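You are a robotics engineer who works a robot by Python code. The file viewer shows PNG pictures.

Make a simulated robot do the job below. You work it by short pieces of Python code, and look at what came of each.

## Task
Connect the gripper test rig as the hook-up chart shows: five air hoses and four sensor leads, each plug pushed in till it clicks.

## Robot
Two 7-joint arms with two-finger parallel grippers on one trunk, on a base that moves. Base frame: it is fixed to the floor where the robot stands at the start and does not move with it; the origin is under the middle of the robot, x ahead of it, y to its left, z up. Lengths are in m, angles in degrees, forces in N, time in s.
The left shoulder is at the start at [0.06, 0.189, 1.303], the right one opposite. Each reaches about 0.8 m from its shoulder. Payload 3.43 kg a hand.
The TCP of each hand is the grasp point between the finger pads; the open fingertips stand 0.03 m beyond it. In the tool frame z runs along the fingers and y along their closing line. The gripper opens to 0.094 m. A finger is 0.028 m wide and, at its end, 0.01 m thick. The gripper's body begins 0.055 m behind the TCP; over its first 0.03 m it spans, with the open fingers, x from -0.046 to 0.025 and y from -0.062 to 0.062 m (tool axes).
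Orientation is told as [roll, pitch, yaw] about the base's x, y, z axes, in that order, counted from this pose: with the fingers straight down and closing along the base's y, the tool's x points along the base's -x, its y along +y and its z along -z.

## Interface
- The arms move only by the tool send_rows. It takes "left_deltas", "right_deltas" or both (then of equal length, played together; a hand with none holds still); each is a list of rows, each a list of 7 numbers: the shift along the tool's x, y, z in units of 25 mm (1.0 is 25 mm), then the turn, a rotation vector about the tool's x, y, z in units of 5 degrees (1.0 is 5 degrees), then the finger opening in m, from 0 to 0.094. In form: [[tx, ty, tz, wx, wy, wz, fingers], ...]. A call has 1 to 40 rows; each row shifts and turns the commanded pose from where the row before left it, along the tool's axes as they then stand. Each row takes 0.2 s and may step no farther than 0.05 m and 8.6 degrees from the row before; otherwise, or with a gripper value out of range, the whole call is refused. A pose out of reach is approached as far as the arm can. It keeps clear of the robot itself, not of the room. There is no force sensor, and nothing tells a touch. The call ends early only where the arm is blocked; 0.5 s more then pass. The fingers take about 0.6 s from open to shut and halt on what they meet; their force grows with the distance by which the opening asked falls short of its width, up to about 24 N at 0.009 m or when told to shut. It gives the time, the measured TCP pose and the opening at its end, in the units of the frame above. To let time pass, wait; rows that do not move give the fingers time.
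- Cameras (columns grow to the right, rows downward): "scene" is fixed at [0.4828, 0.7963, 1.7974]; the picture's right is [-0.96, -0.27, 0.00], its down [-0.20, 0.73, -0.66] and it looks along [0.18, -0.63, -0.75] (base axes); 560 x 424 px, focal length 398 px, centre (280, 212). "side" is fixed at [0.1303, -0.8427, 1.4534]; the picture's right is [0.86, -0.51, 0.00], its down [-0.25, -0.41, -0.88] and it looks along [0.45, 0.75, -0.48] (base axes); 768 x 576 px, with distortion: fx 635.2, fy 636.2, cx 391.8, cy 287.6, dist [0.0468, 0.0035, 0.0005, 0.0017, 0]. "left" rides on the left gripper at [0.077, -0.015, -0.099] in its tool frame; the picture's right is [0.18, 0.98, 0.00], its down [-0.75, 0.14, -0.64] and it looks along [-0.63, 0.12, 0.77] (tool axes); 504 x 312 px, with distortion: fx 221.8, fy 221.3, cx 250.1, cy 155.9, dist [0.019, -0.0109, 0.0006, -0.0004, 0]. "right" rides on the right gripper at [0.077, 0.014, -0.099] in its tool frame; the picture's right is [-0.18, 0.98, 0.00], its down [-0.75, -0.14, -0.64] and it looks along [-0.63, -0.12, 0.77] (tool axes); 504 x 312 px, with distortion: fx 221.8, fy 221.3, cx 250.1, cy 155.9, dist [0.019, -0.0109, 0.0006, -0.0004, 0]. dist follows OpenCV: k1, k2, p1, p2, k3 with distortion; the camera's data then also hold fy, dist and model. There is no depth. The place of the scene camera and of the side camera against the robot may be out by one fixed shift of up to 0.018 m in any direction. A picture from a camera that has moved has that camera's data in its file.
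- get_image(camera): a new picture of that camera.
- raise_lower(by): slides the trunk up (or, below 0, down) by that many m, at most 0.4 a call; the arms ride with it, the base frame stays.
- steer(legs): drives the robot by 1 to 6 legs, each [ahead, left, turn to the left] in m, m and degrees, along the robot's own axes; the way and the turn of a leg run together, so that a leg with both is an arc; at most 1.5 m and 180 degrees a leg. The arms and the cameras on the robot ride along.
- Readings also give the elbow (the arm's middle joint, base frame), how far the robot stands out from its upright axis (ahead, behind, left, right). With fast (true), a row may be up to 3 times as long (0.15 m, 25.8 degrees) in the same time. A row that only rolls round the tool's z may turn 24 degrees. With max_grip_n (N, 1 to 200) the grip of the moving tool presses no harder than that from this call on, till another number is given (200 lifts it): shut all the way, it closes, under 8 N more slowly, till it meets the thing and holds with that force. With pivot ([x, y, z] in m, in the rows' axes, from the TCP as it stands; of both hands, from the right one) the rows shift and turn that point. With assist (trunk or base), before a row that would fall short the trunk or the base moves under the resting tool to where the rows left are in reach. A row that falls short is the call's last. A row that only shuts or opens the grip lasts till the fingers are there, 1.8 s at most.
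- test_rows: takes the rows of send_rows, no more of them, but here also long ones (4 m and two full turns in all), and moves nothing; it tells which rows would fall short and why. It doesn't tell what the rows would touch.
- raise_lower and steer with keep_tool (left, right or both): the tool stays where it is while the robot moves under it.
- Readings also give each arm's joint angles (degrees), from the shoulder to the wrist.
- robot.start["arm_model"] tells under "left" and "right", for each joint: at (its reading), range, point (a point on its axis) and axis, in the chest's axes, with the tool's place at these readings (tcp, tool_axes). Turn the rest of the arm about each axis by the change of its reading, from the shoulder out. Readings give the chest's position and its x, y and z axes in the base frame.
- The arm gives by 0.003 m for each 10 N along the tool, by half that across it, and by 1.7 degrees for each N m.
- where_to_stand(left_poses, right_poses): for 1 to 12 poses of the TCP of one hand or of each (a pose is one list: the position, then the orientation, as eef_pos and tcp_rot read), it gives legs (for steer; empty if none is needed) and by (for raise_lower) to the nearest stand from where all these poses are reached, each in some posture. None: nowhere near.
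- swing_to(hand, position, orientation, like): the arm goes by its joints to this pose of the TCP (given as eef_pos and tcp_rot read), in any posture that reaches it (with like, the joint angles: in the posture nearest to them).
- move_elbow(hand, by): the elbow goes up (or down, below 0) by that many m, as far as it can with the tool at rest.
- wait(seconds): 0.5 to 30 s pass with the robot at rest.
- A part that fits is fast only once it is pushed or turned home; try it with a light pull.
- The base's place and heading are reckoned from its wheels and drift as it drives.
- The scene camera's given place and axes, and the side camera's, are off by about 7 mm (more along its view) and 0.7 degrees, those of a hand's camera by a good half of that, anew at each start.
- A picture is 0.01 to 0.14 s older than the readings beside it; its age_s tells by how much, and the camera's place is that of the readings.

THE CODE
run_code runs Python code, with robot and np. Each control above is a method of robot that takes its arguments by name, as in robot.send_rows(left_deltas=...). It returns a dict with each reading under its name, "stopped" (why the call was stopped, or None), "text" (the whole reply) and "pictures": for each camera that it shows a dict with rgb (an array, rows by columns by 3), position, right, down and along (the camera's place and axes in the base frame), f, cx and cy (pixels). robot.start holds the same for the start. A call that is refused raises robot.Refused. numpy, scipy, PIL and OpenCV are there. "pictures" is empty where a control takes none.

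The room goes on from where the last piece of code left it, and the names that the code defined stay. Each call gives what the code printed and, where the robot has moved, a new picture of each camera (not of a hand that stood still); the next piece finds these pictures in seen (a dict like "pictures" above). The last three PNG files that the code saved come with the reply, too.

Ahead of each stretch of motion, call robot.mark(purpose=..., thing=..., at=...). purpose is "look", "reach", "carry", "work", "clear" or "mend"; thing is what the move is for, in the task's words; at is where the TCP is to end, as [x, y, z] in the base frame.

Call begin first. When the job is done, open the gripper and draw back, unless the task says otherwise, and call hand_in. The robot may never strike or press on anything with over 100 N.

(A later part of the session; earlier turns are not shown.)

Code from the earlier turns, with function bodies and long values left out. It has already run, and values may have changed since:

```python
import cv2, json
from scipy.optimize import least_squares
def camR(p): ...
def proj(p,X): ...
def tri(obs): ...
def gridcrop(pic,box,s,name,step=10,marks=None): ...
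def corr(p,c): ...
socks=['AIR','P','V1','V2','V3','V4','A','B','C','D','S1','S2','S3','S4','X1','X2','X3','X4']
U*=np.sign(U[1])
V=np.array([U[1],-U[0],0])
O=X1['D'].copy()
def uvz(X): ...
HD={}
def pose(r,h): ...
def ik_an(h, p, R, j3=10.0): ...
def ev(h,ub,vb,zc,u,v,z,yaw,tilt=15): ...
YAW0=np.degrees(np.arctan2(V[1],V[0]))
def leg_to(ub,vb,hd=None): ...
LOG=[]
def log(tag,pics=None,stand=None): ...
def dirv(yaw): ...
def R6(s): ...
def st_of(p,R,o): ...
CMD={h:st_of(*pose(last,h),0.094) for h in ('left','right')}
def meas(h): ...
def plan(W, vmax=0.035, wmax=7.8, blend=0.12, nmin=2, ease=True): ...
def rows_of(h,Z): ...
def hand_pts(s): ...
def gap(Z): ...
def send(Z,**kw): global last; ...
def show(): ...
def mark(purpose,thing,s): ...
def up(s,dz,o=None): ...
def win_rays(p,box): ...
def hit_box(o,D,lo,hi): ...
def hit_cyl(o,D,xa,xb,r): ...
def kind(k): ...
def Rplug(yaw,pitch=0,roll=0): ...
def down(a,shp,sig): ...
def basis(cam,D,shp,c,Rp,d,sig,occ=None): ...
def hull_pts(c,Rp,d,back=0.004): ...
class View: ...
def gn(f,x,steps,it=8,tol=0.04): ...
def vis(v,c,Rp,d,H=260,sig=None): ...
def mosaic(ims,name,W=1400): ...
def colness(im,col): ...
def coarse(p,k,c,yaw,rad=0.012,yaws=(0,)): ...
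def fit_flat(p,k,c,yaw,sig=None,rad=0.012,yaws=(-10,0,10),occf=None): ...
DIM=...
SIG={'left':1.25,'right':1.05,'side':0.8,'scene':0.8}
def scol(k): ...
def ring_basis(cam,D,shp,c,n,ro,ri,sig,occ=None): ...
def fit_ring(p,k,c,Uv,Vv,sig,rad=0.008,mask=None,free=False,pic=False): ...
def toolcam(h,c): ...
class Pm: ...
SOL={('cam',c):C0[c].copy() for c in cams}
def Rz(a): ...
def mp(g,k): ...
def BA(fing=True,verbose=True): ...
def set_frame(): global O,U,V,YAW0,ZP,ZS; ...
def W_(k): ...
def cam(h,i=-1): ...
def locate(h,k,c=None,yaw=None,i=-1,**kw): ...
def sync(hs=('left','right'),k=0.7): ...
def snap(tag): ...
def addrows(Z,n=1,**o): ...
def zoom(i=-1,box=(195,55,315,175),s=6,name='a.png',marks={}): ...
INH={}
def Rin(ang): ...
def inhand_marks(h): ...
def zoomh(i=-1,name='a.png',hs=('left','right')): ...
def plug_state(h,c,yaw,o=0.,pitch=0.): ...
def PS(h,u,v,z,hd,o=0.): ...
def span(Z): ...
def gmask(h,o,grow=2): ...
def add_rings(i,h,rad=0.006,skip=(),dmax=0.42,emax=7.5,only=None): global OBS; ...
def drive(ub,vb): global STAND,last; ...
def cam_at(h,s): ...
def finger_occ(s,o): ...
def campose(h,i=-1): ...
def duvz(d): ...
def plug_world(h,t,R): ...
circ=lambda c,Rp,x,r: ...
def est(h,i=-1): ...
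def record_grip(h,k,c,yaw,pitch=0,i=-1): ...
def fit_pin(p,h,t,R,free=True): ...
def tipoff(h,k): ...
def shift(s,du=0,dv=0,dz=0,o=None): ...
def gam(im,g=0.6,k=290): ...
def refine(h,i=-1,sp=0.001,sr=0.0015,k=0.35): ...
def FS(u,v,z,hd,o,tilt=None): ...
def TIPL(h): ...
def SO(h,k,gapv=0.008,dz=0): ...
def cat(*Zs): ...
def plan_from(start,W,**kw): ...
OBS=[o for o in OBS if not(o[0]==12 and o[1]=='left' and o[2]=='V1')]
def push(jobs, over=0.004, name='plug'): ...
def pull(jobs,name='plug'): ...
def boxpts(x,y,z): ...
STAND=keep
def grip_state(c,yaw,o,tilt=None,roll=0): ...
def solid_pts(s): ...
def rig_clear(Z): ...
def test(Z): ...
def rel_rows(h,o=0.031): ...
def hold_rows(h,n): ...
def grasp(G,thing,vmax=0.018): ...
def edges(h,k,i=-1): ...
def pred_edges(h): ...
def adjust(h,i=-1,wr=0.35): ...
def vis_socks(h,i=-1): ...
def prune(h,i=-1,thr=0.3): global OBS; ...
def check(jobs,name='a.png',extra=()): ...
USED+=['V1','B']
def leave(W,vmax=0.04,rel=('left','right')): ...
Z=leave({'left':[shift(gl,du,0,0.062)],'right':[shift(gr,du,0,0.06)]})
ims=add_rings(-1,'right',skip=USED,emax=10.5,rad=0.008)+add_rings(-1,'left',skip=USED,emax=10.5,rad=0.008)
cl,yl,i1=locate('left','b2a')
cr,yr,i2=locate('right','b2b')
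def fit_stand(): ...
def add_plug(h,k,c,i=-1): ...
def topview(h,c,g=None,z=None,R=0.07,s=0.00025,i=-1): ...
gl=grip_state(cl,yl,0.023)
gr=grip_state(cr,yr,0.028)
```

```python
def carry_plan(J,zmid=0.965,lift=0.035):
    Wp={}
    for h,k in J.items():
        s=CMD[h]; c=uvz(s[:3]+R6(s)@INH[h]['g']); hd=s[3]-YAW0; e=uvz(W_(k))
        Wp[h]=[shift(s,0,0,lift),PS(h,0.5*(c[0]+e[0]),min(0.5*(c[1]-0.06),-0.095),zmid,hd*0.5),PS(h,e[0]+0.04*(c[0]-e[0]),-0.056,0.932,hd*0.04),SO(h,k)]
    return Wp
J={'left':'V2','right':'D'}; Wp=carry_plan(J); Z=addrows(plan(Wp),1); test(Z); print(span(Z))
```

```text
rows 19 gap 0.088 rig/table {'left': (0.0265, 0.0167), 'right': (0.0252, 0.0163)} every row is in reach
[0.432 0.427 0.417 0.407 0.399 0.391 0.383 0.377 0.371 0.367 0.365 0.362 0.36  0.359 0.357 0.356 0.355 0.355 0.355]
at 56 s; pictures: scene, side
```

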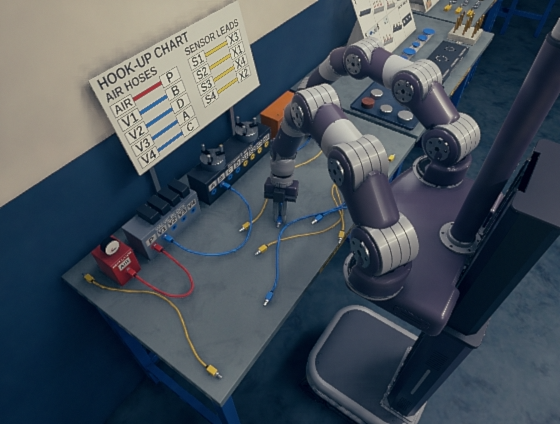

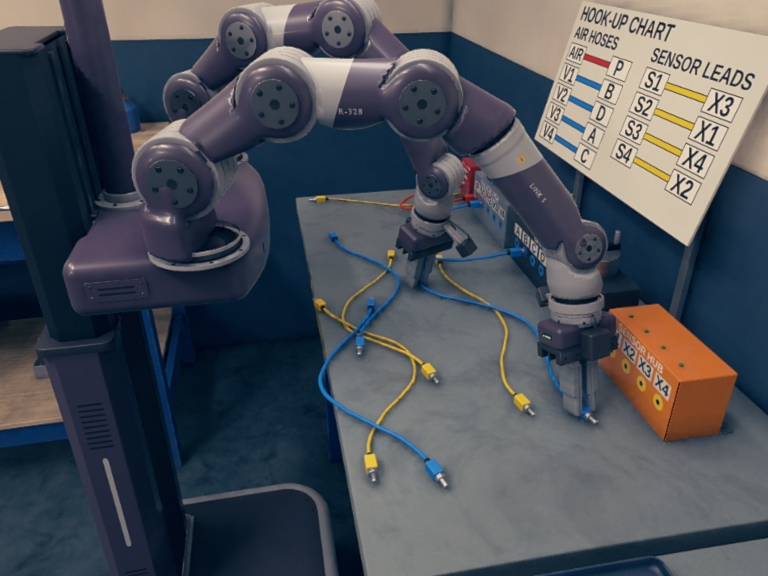

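```python
mark('carry','blue air hose to V2 and D',Wp['left'][-1]); send(Z); snap('standoff V2 D'); oo=check(J)
```

```text
left uvz [ 0.2927 -0.0502  0.9327] err mm [-2.2 -2.2  0.8] deg [-0.04 -0.1   0.1 ] open 0.0132 q [8.3, 51.9, 10.4, 80.4, 5.7, 22.1, -13.5]
right uvz [-0.0009 -0.0477  0.9335] err mm [-0.9 -1.2  1.2] deg [ 0.16  0.12 -0.1 ] open 0.0126 q [-18.2, 50.5, 19.7, 66.9, -10.2, 28.9, 26.8]
23 left V3(0.0,-2.3|6.3) V4(-0.2,-2.2|6.6)
left tip-V2 [-1.5 -7.5  1.3] axis [-0.04 -0.06] vs cmd [-1.5  0.5  1.4]
  slip px [-0.24 -0.32]
23 right A(1.0,-2.5|7.9) C(0.3,-2.4|5.4) S2(-0.7,-2.3|9.5) S3(-0.9,-2.2|8.8) S4(-1.0,-2.1|8.3)
  resid px [0.01 0.04 0.07 0.02 0.04]
right tip-D [-0.6 -8.6  2.2] axis [-0.33  0.22] vs cmd [-0.2 -0.7  2.1]
  slip px [-0.05 -0.28]
at 61 s; pictures: scene, right, left, side, a.png
```

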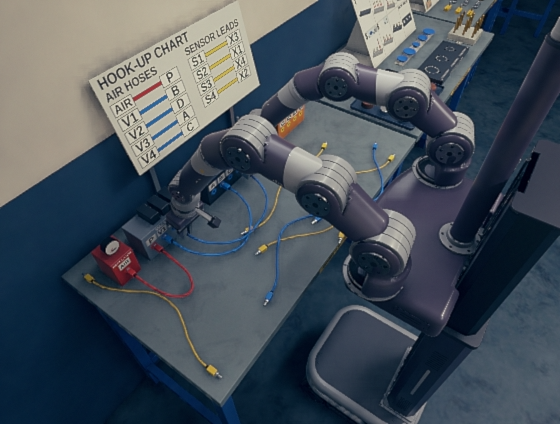

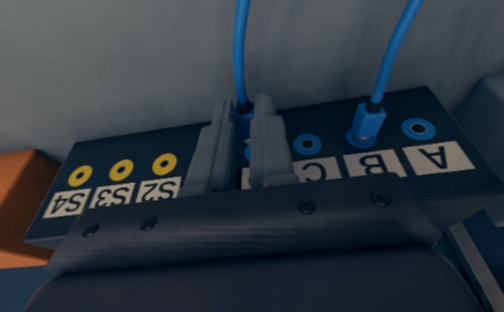

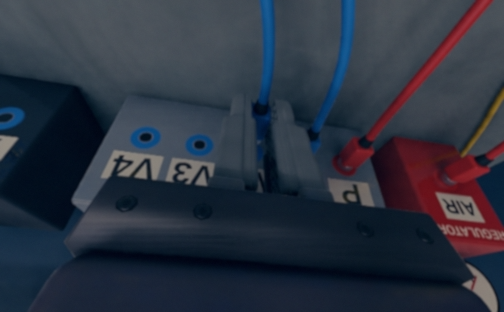

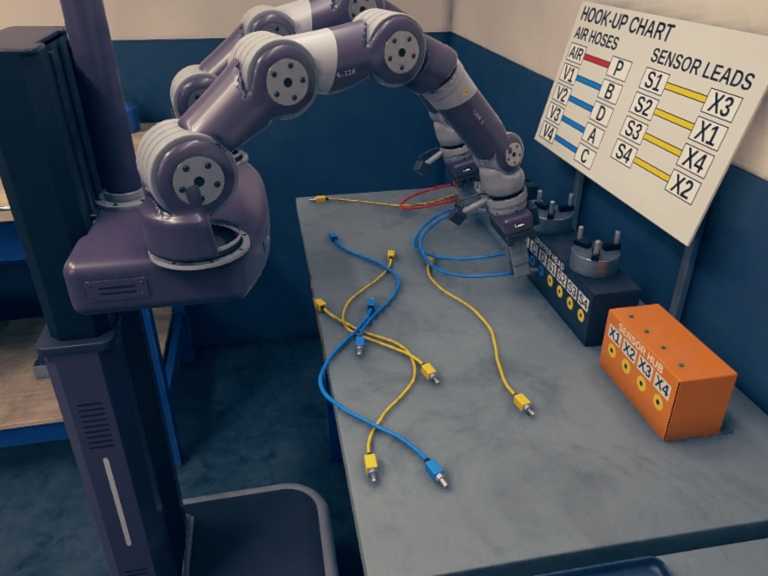

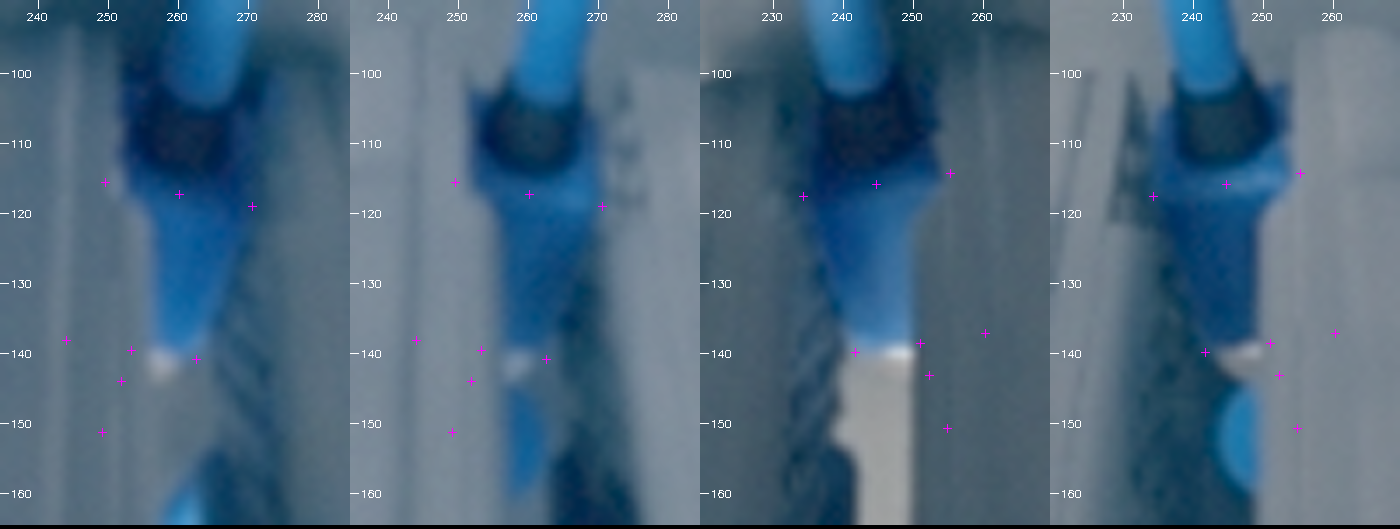

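```python
fit_stand(); oo={h:tipoff(h,J[h]) for h in J}
for h in J: print(h,'refine-campose',duvz(refine(h)[1]-campose(h)[0]),duvz(refine(h,sp=0.003)[1]-campose(h)[0]))
```

```text
stand moved [-0.7  0.5] 0.11 cost 7.7/51
left tip-V2 [-1.5 -7.2  1.2] axis [-0.15 -0.08] vs cmd [-1.3 -0.5  1.2]
right tip-D [-0.5 -8.6  2.2] axis [-0.34  0.21] vs cmd [-0.  -1.5  2.1]
left refine-campose [-0.  -0.   1.3] [ 0.  -0.2  1.5]
right refine-campose [0.3 0.4 1.5] [0.3 0.4 1.5]
at 61 s; pictures: none, as the robot has not moved
```

```python
def add_static(h,ks,i=-1,rad=0.004):
    global OBS
    i=i%len(LOG); ims=[]
    for k in ks:
        OBS=[o for o in OBS if not(o[0]==i and o[1]==h and o[2]==k)]
        c,y,e,v=fit_flat(cam(h,i),k,W_(k),YAW0+HD[k],SIG[h],rad=rad,yaws=(0,)); OBS.append((i,h,k,proj(cam(h,i),c)[0],0.8,None)); print(i,h,k,duvz(c-W_(k)),round(y-YAW0),round(e,1)); ims.append(vis(v,c,Rplug(y),DIM[kind(k)],150))
    return ims
ims=add_rings(22,'right',skip=USED,emax=10.5,rad=0.006)+add_static('right',['y1b'],22)+add_static('right',['y1b'],21)
mosaic(ims,'a.png')
for i in(21,22): print(i,duvz(refine('right',i,sp=0.002)[1]-campose('right',i)[0]))
for i in (15,17,18,19): 
    ks=STAND; STAND=2; set_frame(); print(i,[duvz(refine(h,i,sp=0.002)[1]-campose(h,i)[0]) for h in('left','right')]); STAND=ks; set_frame()
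for i in range(17,len(LOG)): print(i,LOG[i]['r']['chest position'],LOG[i]['r']['chest axes'][2],LOG[i]['r']['trunk travel left (down, up)'])
```

```text
22 right X2(0.4,-1.8|5.3)
22 right y1b [1.  0.1 0. ] -80 12.0
21 right y1b [ 0.1 -0.   0. ] -78 9.9
21 [0.  0.1 1.5]
22 [-0.6  0.4  1.3]
15 [array([ 0.,  0., -0.]), array([-0.6, -0.6,  0.1])]
17 [array([ 0.1,  0.1, -0. ]), array([-0.5, -0.7,  0.9])]
18 [array([-1.1, -0.7, -0.1]), array([-0.9,  0.5, -0.1])]
19 [array([-0.7, -0.1,  0.3]), array([-0.5,  0.1,  0.7])]
17 [0.3722, 0.3627, 1.1831] [0.0023, -0.0012, 1.0] [-0.755, 0.235]
18 [0.3704, 0.3632, 1.183] [0.0015, -0.0005, 1.0] [-0.755, 0.235]
19 [0.3738, 0.3615, 1.1829] [0.0035, -0.0012, 1.0] [-0.755, 0.235]
20 [0.3716, 0.3628, 1.1869] [0.0018, -0.0017, 1.0] [-0.755, 0.235]
21 [0.2973, 0.1483, 1.1867] [0.0019, -0.0013, 1.0] [-0.758, 0.232]
22 [0.2973, 0.1479, 1.1867] [0.0018, -0.0017, 1.0] [-0.758, 0.232]
23 [0.2975, 0.1492, 1.1861] [0.0027, -0.0003, 1.0] [-0.758, 0.232]
at 61 s; pictures: a.png
```

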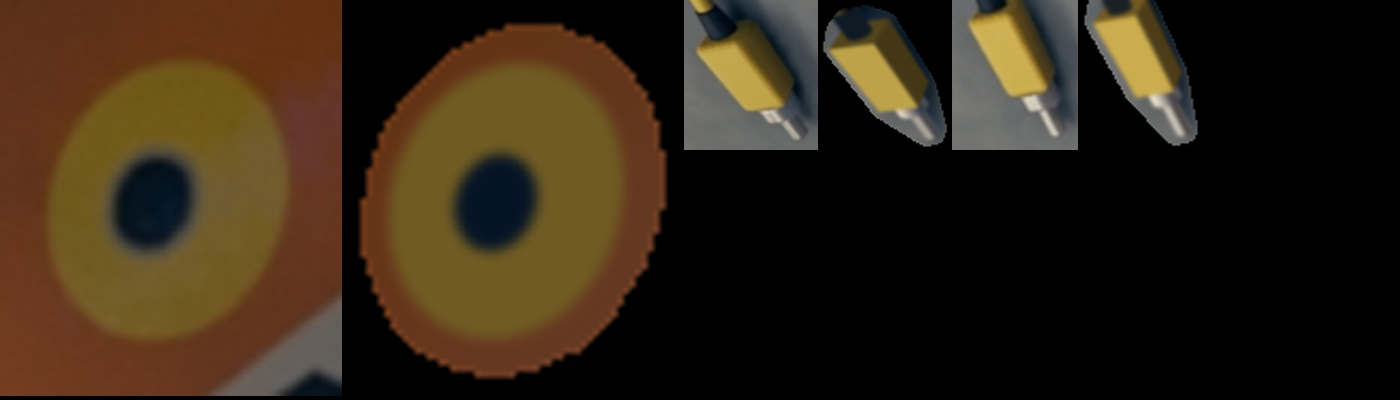

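```python
DZ={0:0,1:0,2:0.0002,3:0}
def set_frame():
    global O,U,V,YAW0,ZP,ZS
    st=SOL['stand',STAND]; O=np.array([st[0],st[1],0]); V=Rz(st[2])[:,0]; U=Rz(st[2])[:,1]; YAW0=np.degrees(st[2]); ZP,ZS=SOL['z']-DZ.setdefault(STAND,DZ.get(STAND-1,0))
def fit_stand(nlast=10):
    ims_=sorted({(o[0],o[1]) for o in OBS if o[1] in('left','right') and LOG[o[0]]['stand']==STAND})[-nlast:]; st0=np.r_[SOL['stand',STAND-1],DZ[STAND-1]]; set_frame()
    G={ih:[o for o in OBS if (o[0],o[1])==ih] for ih in ims_}; XM={ih:np.array([SOL['pt',o[2]]+[0,0,SOL['z'][int(o[2] in socks)]] for o in G[ih]]) for ih in ims_}
    def f(x):
        r=[(x[:4]-st0)/[.01,.01,.008,.002]]
        for n,ih in enumerate(ims_):
            e=x[4+6*n:10+6*n]; X=XM[ih]@Rz(x[2]).T+[x[0],x[1],-x[3]]
            q=((proj(corr(LOG[ih[0]]['pics'][ih[1]],SOL['cam',ih[1]]+e),X)-np.array([o[3] for o in G[ih]]))/np.array([o[4] for o in G[ih]])[:,None]).ravel()
            r+=[q/(1+(q/2.5)**2)**.25,e[:3]/.0006,e[3:]/.0015]
        return np.concatenate(r)
    s=least_squares(f,np.r_[SOL['stand',STAND],DZ[STAND],np.zeros(6*len(ims_))],x_scale=1e-3,max_nfev=12); d=s.x[:3]-SOL['stand',STAND]; SOL['stand',STAND]=s.x[:3]; DZ[STAND]=s.x[3]; set_frame()
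    print('stand moved',(d[:2]*1000).round(1),np.degrees(d[2]).round(2),'dz %.1f'%(DZ[STAND]*1000),'cost %.1f/%d'%(s.cost,len(s.fun)))
fit_stand()
cl,yl,i1=locate('left','b2a',i=21); cr,yr,i2=locate('right','b2b',i=21)
record_grip('left','b2a',cl,yl,i=22); record_grip('right','b2b',cr,yr,i=22); adjust('left',22); adjust('right',22)
oo={h:tipoff(h,J[h]) for h in J}
```

```text
stand moved [0.  0.2] -0.01 dz 1.5 cost 4.3/64
left b2a [ 0.075  -0.2182  0.8646] head 114.0 rms 7.1
right b2b [-0.3356 -0.0784  0.8642] head -76.6 rms 7.8
left b2a plug in tool mm [-4.5 -1.5 31. ] axis angle 15.3 yaw off 0.2
right b2b plug in tool mm [-2.8  0.5 31.1] axis angle 14.87 yaw off -0.2
left edges [104.32, 116.19, 139.52] rear/front shift -0.33 -0.76 adjust mm 0.07 [-4.5  0.  30.9]
right edges [102.91, 114.3, 139.05] rear/front shift 0.98 0.05 adjust mm 0.31 [-3.2  0.  30.9]
left tip-V2 [-1.5 -6.   0.2] axis [-0.13 -0.1 ] vs cmd [-1.1 -0.6 -0.1]
right tip-D [-0.5 -7.2  1.1] axis [-0.34  0.18] vs cmd [ 0.1 -1.5  0.6]
at 61 s; pictures: none, as the robot has not moved
```

```python
push({h:(J[h],oo[h]) for h in J},over=0.005,name='blue air hose plugs'); oo=check(J)
```

```text
left uvz [ 0.2936 -0.0284  0.9312] err mm [-2.5 -0.  -0.6] deg [-0.04 -0.1   0.1 ] open 0.0132 q [8.2, 55.8, 8.5, 74.9, 5.0, 25.7, -12.7]
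right uvz [-0.0006 -0.0287  0.9318] err mm [-0.8 -2.5  0.6] deg [ 0.16 -0.08  0.1 ] open 0.0126 q [-17.4, 55.5, 16.7, 61.2, -8.2, 32.7, 23.8]
24 left V3(0.3,0.6|5.5) V4(0.3,0.7|6.2)
left tip-V2 [ 0.3 12.4 -1. ] axis [-0.15  0.08] vs cmd [-0.8 -0.6 -1.2]
  slip px [-0.23 -0.05]
24 right A(-0.4,0.2|7.8) C(-0.6,0.1|5.4) S2(-1.3,-0.0|8.9) S3(-1.5,-0.0|8.6) S4(-1.6,-0.1|8.1)
  resid px [0.04 0.11 0.1  0.07 0.1 ]
right tip-D [-0.1 11.8 -0.8] axis [-0.15 -0.12] vs cmd [-0.2 -1.8 -0. ]
  slip px [-0.08 -0.04]
at 63 s; pictures: scene, right, left, side, a.png
```

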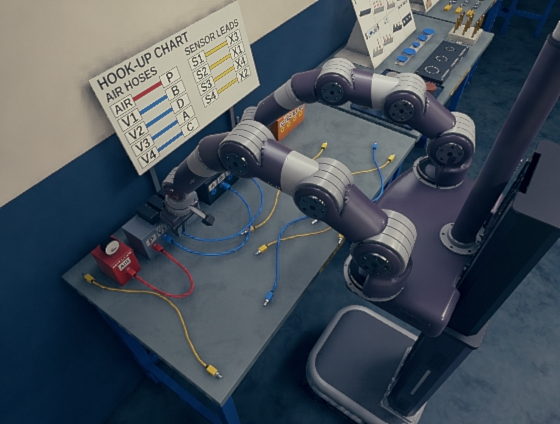

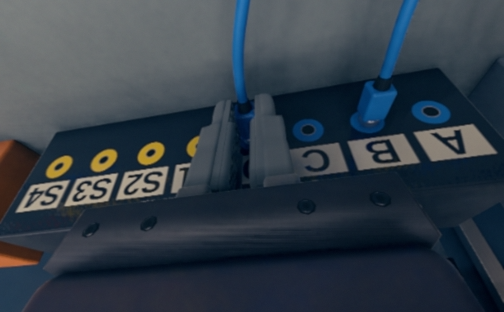

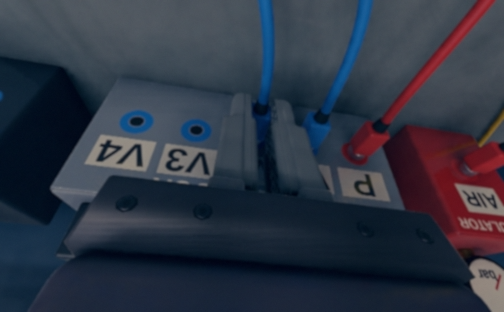

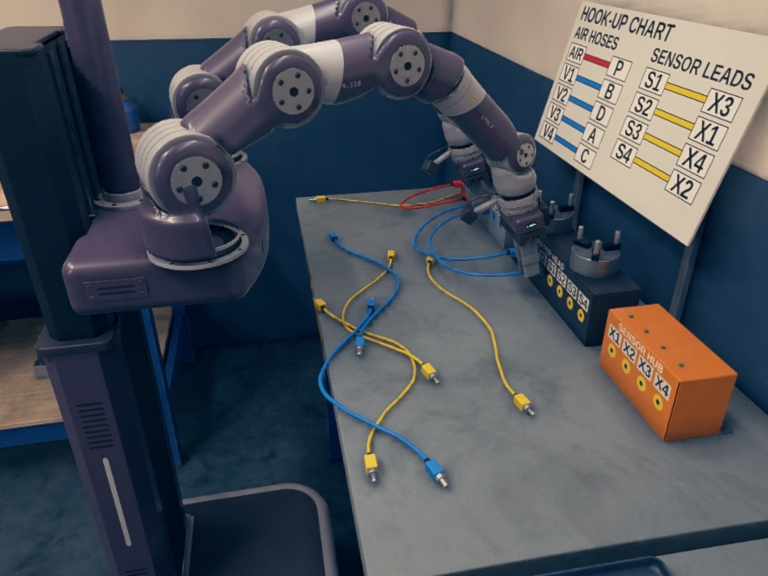

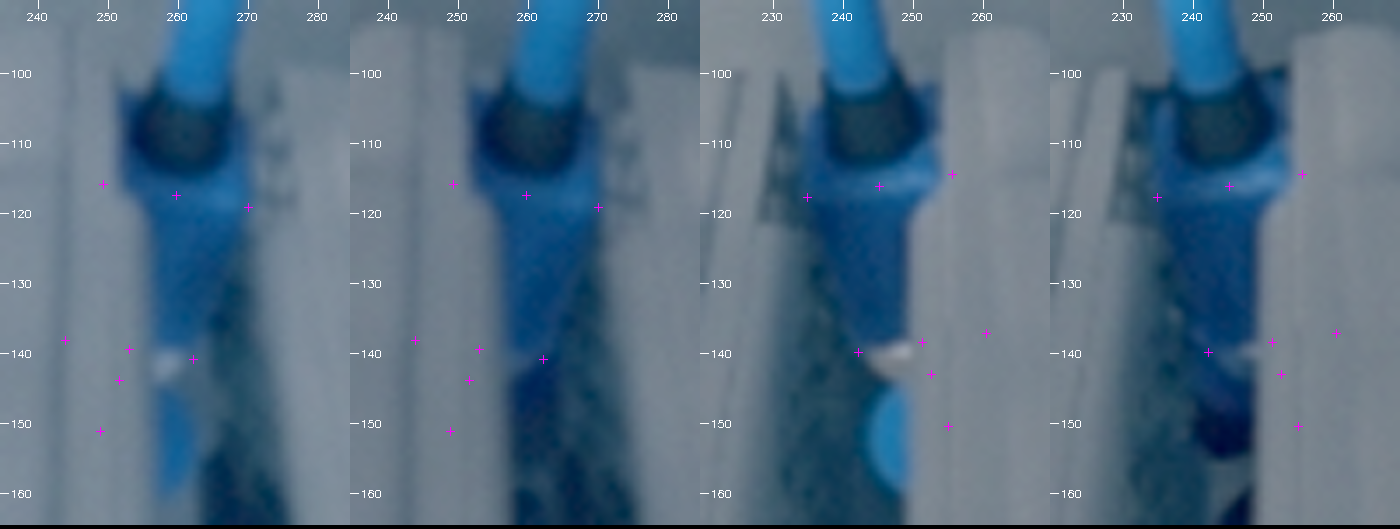

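```python
pull(J,'blue air hose plugs'); oo=check(J); USED+=['V2','D']
mosaic([gridcrop(gam(LOG[21]['pics']['left']['rgb']),(350,0,504,150),4.5,None,20),gridcrop(gam(LOG[2]['pics']['left']['rgb']),(270,80,420,190),4.5,None,20),gridcrop(gam(LOG[22]['pics']['left']['rgb']),(350,70,504,200),4.5,None,20),gridcrop(LOG[-1]['pics']['side'],(335,285,405,365),8,None,10)],'b.png')
```

```text
left uvz [ 0.2939 -0.0331  0.9316] err mm [-2.2  1.3 -0.2] deg [-0.04  0.   -0.  ] open 0.0141 q [8.4, 54.3, 9.3, 76.7, 5.6, 24.3, -13.4]
right uvz [-0.0008 -0.0327  0.934 ] err mm [-1.  -0.5  2.8] deg [0.16 0.32 0.1 ] open 0.014 q [-17.5, 53.4, 17.9, 63.3, -8.6, 31.0, 24.3]
25 left V3(-0.4,-0.3|6.3) V4(-0.8,-0.2|6.5)
left tip-V2 [ 0.4  8.2 -0.8] axis [-0.15  0.11] vs cmd [-0.6  1.3 -1.1]
  slip px [4.05 2.09]
25 right A(1.9,-1.1|7.8) C(0.4,-1.0|5.1) S2(-2.4,-0.9|10.6)X S3(-3.3,-0.9|10.1) S4(-4.2,-0.8|9.3)
  resid px [0.02 0.09 0.07 0.06]
right tip-D [-0.2  8.1  0.5] axis [0.06 0.19] vs cmd [-0.5  0.3  1.1]
  slip px [3.7  1.58]
at 64 s; pictures: scene, right, left, side, a.png, b.png
```

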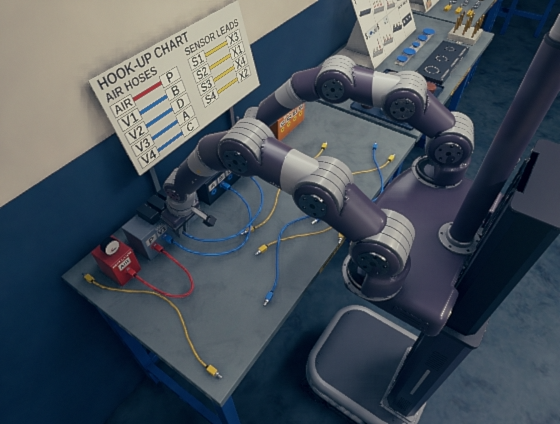

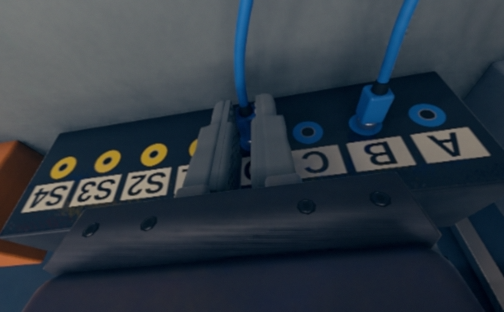

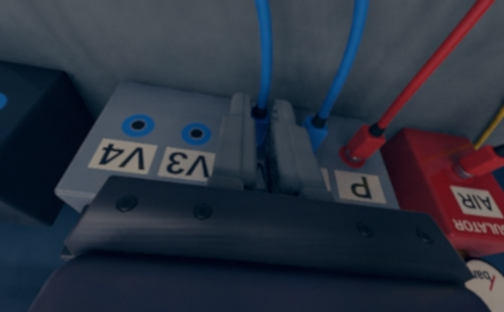

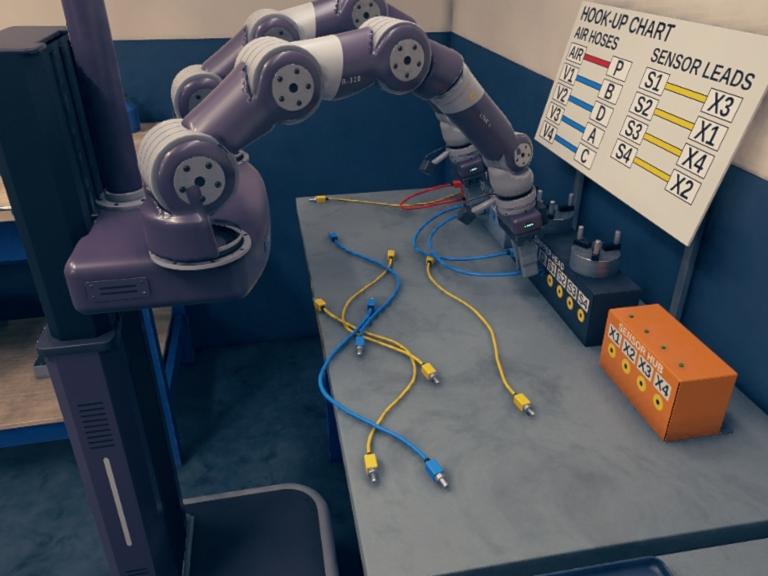

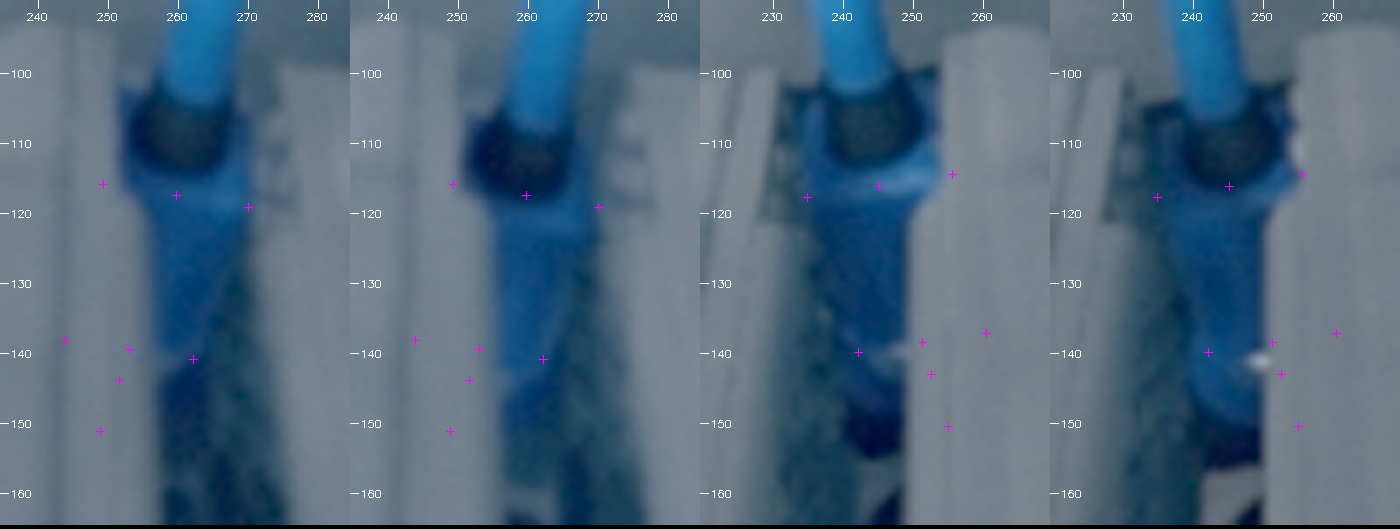

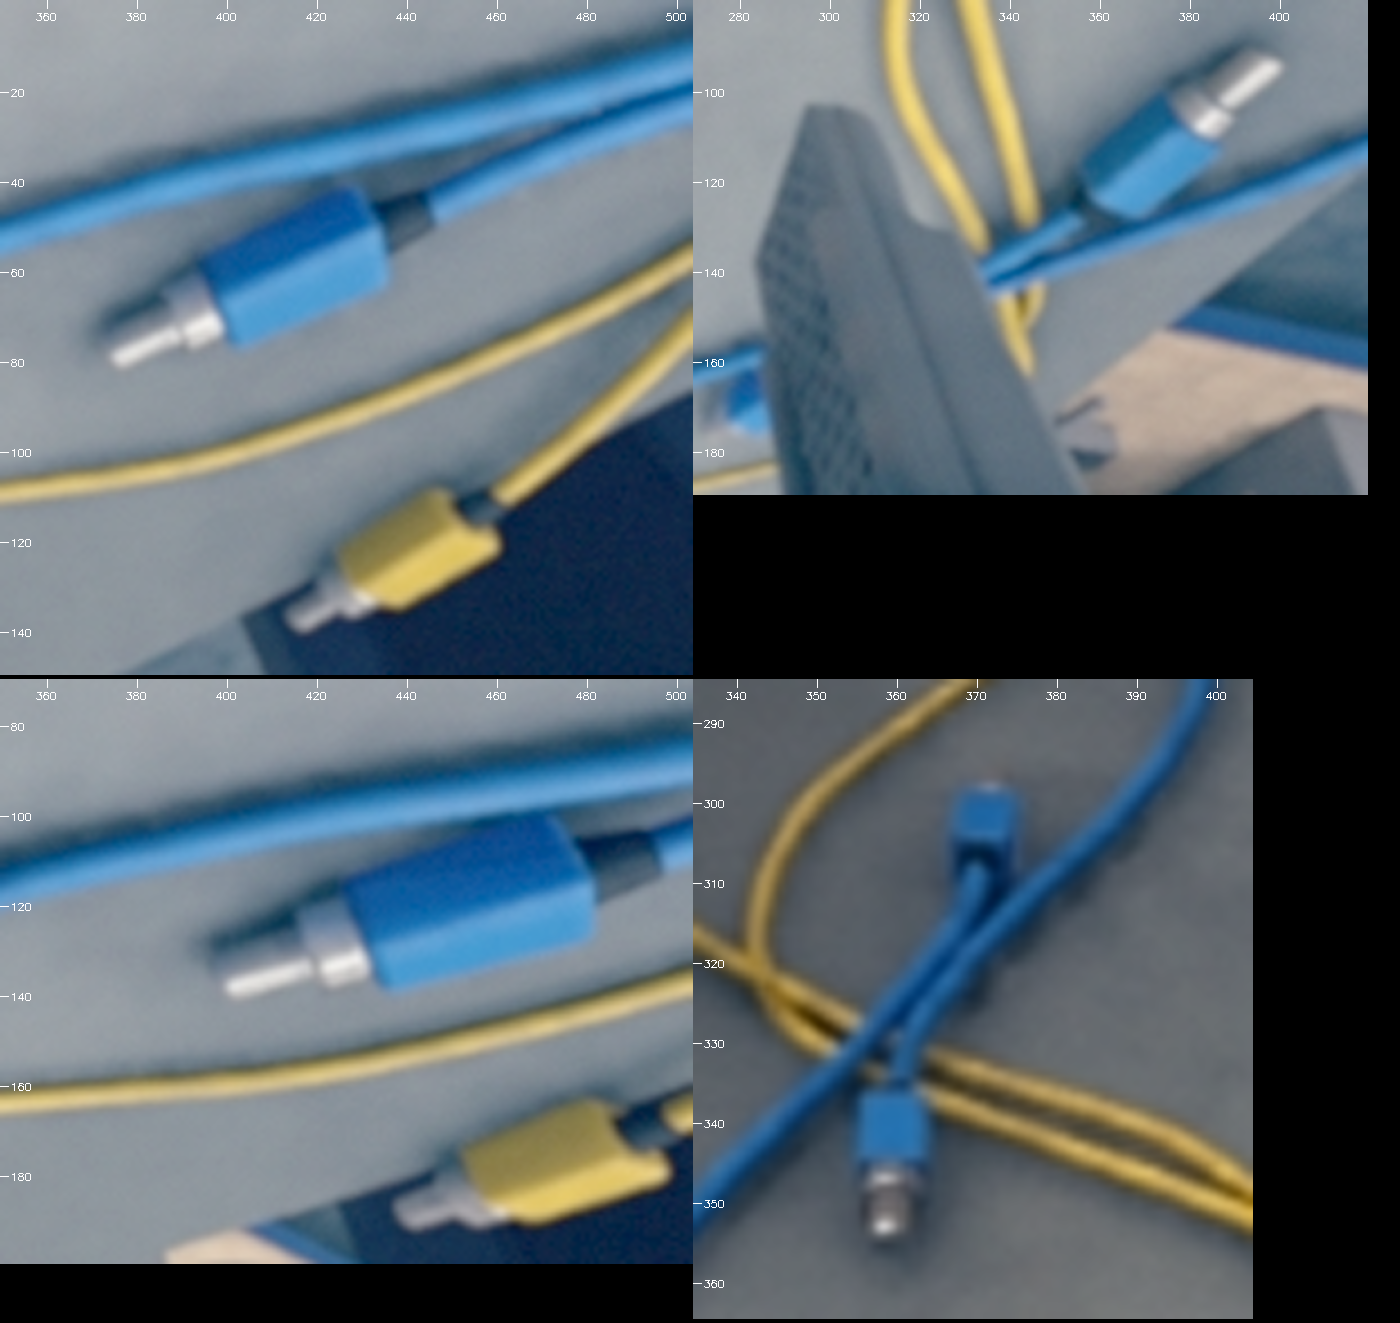

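```python
def to_now(p,stand):
    # express a camera of another stand in the present stand's frame
    a=SOL['stand',stand]; b=SOL['stand',STAND]; Rm=Rz(b[2]-a[2]); q=dict(p)
    q['position']=Rm@(np.array(p['position'])-[a[0],a[1],-DZ[stand]])+[b[0],b[1],-DZ[STAND]]; q['right'],q['down'],q['along']=camR(p)@Rm.T; return q
def camN(h,i):
    i=i%len(LOG)
    if h in('side','scene'): return to_now(cam(h,i),0)
    return to_now(corr(LOG[i]['pics'][h],SOL['cam',h]+SOL.get(('img',i,h),np.zeros(6))),LOG[i]['stand'])
def fit6(k,views,c,yaw,pitch=0,roll=0,rad=0.006,sz=0.003):
    d=DIM[kind(k)]; Vs=[];cs=[]
    for h,i in views:
        p=camN(h,i); c2,y2,e,v=fit_flat(p,k,c,yaw,SIG[h],rad=rad,yaws=(0,)); Vs.append(View(p,c2,Rplug(y2),d,3,SIG[h])); cs.append(c2)
    def offs(n,x):
        p=Vs[n].p; w=cs[n]-p['position']; w/=np.linalg.norm(w); a=np.cross(w,[0,0,1]); a/=np.linalg.norm(a); return cs[n]+x[0]*a+x[1]*np.cross(w,a)
    f=lambda x:np.concatenate([Vs[n].res(offs(n,x[3+2*n:5+2*n]),Rplug(*x[:3]),d) for n in range(len(Vs))])
    x,r,H=gn(f,[yaw,pitch,roll]+[0,0]*len(Vs),[1.2,1.2,2]+[.0003,.0003]*len(Vs),10)
    X,e=tri([(Vs[n].p,proj(Vs[n].p,offs(n,x[3+2*n:5+2*n]))[0]) for n in range(len(Vs))])
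    print(k,'head %.1f pitch %.1f roll %.1f'%(x[0]-YAW0,x[1],x[2]),'centre',uvz(X),'above flat %.1f'%((X[2]-ZP)*1000),np.round(e,4),'rms %.1f'%np.sqrt((r**2).mean()))
    return X,x[:3],[vis(Vs[n],offs(n,x[3+2*n:5+2*n]),Rplug(*x[:3]),d,150) for n in range(len(Vs))]
cb4,ab4,i1=fit6('b4a',[('left',21),('left',22),('left',0),('scene',0)],W_('b4a')+0.002*U,YAW0+78)
cb3,ab3,i2=fit6('b3b',[('left',2),('left',3),('left',0),('side',0)],W_('b3b'),YAW0-98)
mosaic(i1+i2,'a.png')
def topview2(p,c,g=None,z=None,R=0.06,s=0.00025):
    u,v,_=uvz(c); z=ZP if z is None else z; us=np.arange(u+R,u-R,-s); vs=np.arange(v+R,v-R,-s); uu,vv=np.meshgrid(us,vs)
    m=proj(p,np.array([O[0],O[1],z])+uu.reshape(-1,1)*U+vv.reshape(-1,1)*V).astype(np.float32).reshape(*uu.shape,2); im=gam(cv2.remap(p['rgb'],m[...,0],m[...,1],cv2.INTER_CUBIC),0.8,300).copy()
    if g is not None:
        for sg in(-1,1):
            q=np.array([uvz(g[:3]+R6(g)@[x,sg*y,0.03]) for x,y in((-.014,g[6]/2),(.014,g[6]/2),(.014,g[6]/2+.011),(-.014,g[6]/2+.011))])
            cv2.polylines(im,[np.stack([(u+R-q[:,0])/s,(v+R-q[:,1])/s],1).astype(np.int32)],True,(255,0,255),1)
    return im
g4=grip_state(cb4,ab4[0],0.021); g3=grip_state(cb3,ab3[0],0.021)
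mosaic([topview2(camN('left',21),cb4,g4,ZP-0.001),topview2(camN('left',0),cb4,g4,ZP-0.001),topview2(camN('side',0),cb3,g3,ZP+.002),topview2(camN('left',0),cb3,g3,ZP+.002)],'b.png',1000)
```

```text
b4a head 74.3 pitch -2.7 roll 4.4 centre [ 0.0004 -0.314   0.8665] above flat 2.2 [0.0006 0.0003 0.0004 0.0009] rms 8.3
b3b head -102.6 pitch -11.8 roll -8.5 centre [-0.1164 -0.3543  0.8688] above flat 4.5 [0.003  0.0043 0.0017 0.0017] rms 11.7
at 64 s; pictures: a.png, b.png
```

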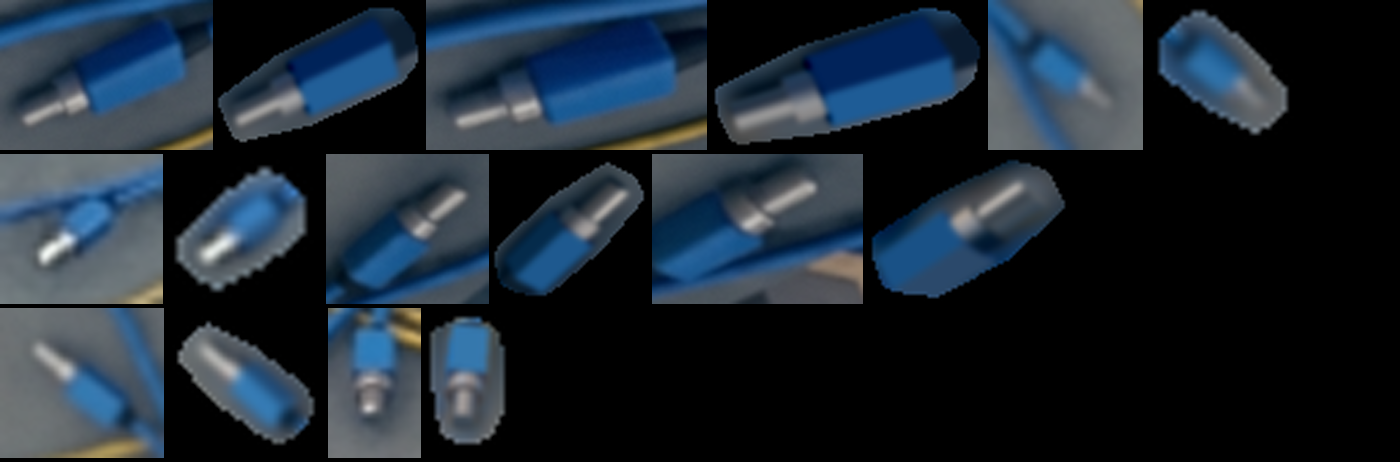

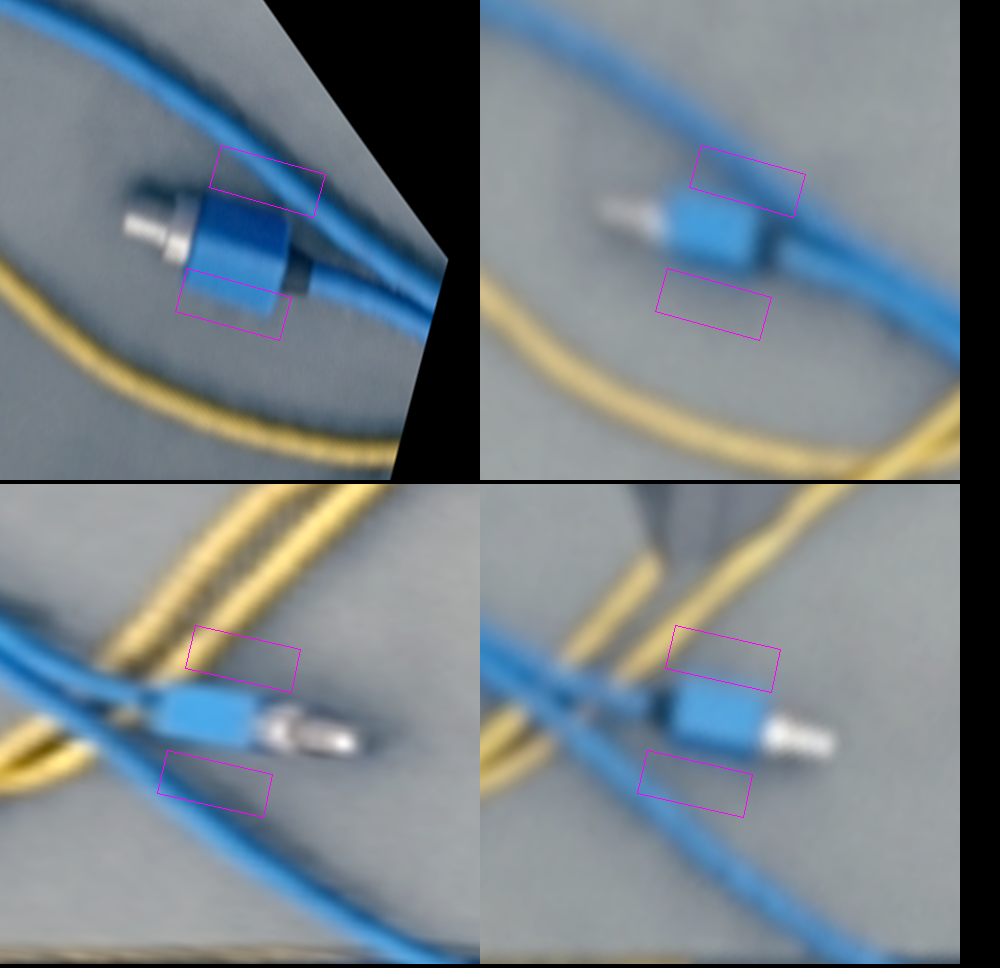

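```python
gl=grip_state(W_('b3a'),YAW0+100,0.032); gr=grip_state(cb3,YAW0-100,0.028,tilt=6)
Z=addrows(leave({'left':[up(gl,0.06)],'right':[up(gr,0.055)]}),1); test(Z)
```

```text
rows 18 gap 0.103 rig/table {'left': (0.0129, 0.0411), 'right': (0.0108, 0.0405)} every row is in reach
at 64 s; pictures: scene, side
```

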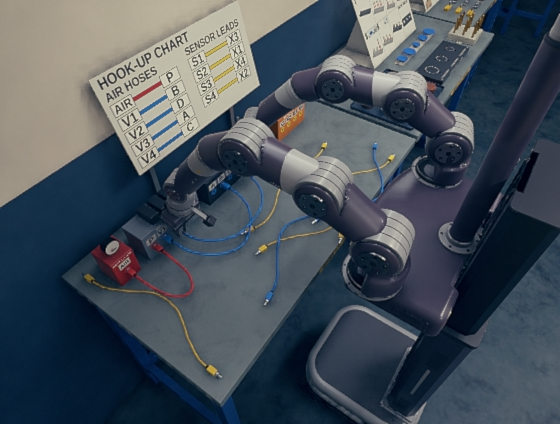

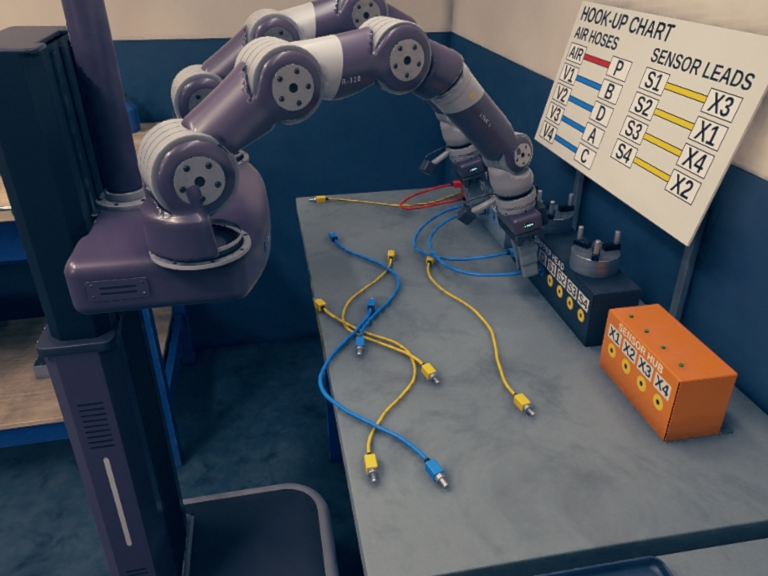

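```python
mark('reach','third blue air hose plugs',gl); send(Z,max_grip_n=200); snap('hover b3')
cl,yl,i1=locate('left','b3a'); print(uvz(W_('b3a')))
cr,yr,i2=locate('right','b3b',c=cb3,yaw=YAW0-100)
mosaic([i1,i2,gridcrop(gam(LOG[-1]['pics']['right']['rgb']),(190,0,320,130),6,None,10)],'a.png')
```

```text
left uvz [ 0.2913 -0.3452  0.9526] err mm [-3.6 -0.8  1.1] deg [-0.13 -0.    0.1 ] open 0.032 q [4.1, -5.6, 62.3, 108.8, -43.9, 21.8, 137.7]
right uvz [-0.1122 -0.3539  0.9523] err mm [-1.7 -0.7 -0.5] deg [0.47 0.3  0.  ] open 0.0276 q [-16.1, -2.4, 55.3, 115.4, -21.4, 15.4, 136.7]
left b3a [ 0.304  -0.347   0.8638] head 97.6 rms 5.2
[ 0.3053 -0.3462  0.8638]
right b3b [-0.1147 -0.3524  0.8688] head -101.7 rms 8.6
at 70 s; pictures: scene, right, left, side, a.png
```

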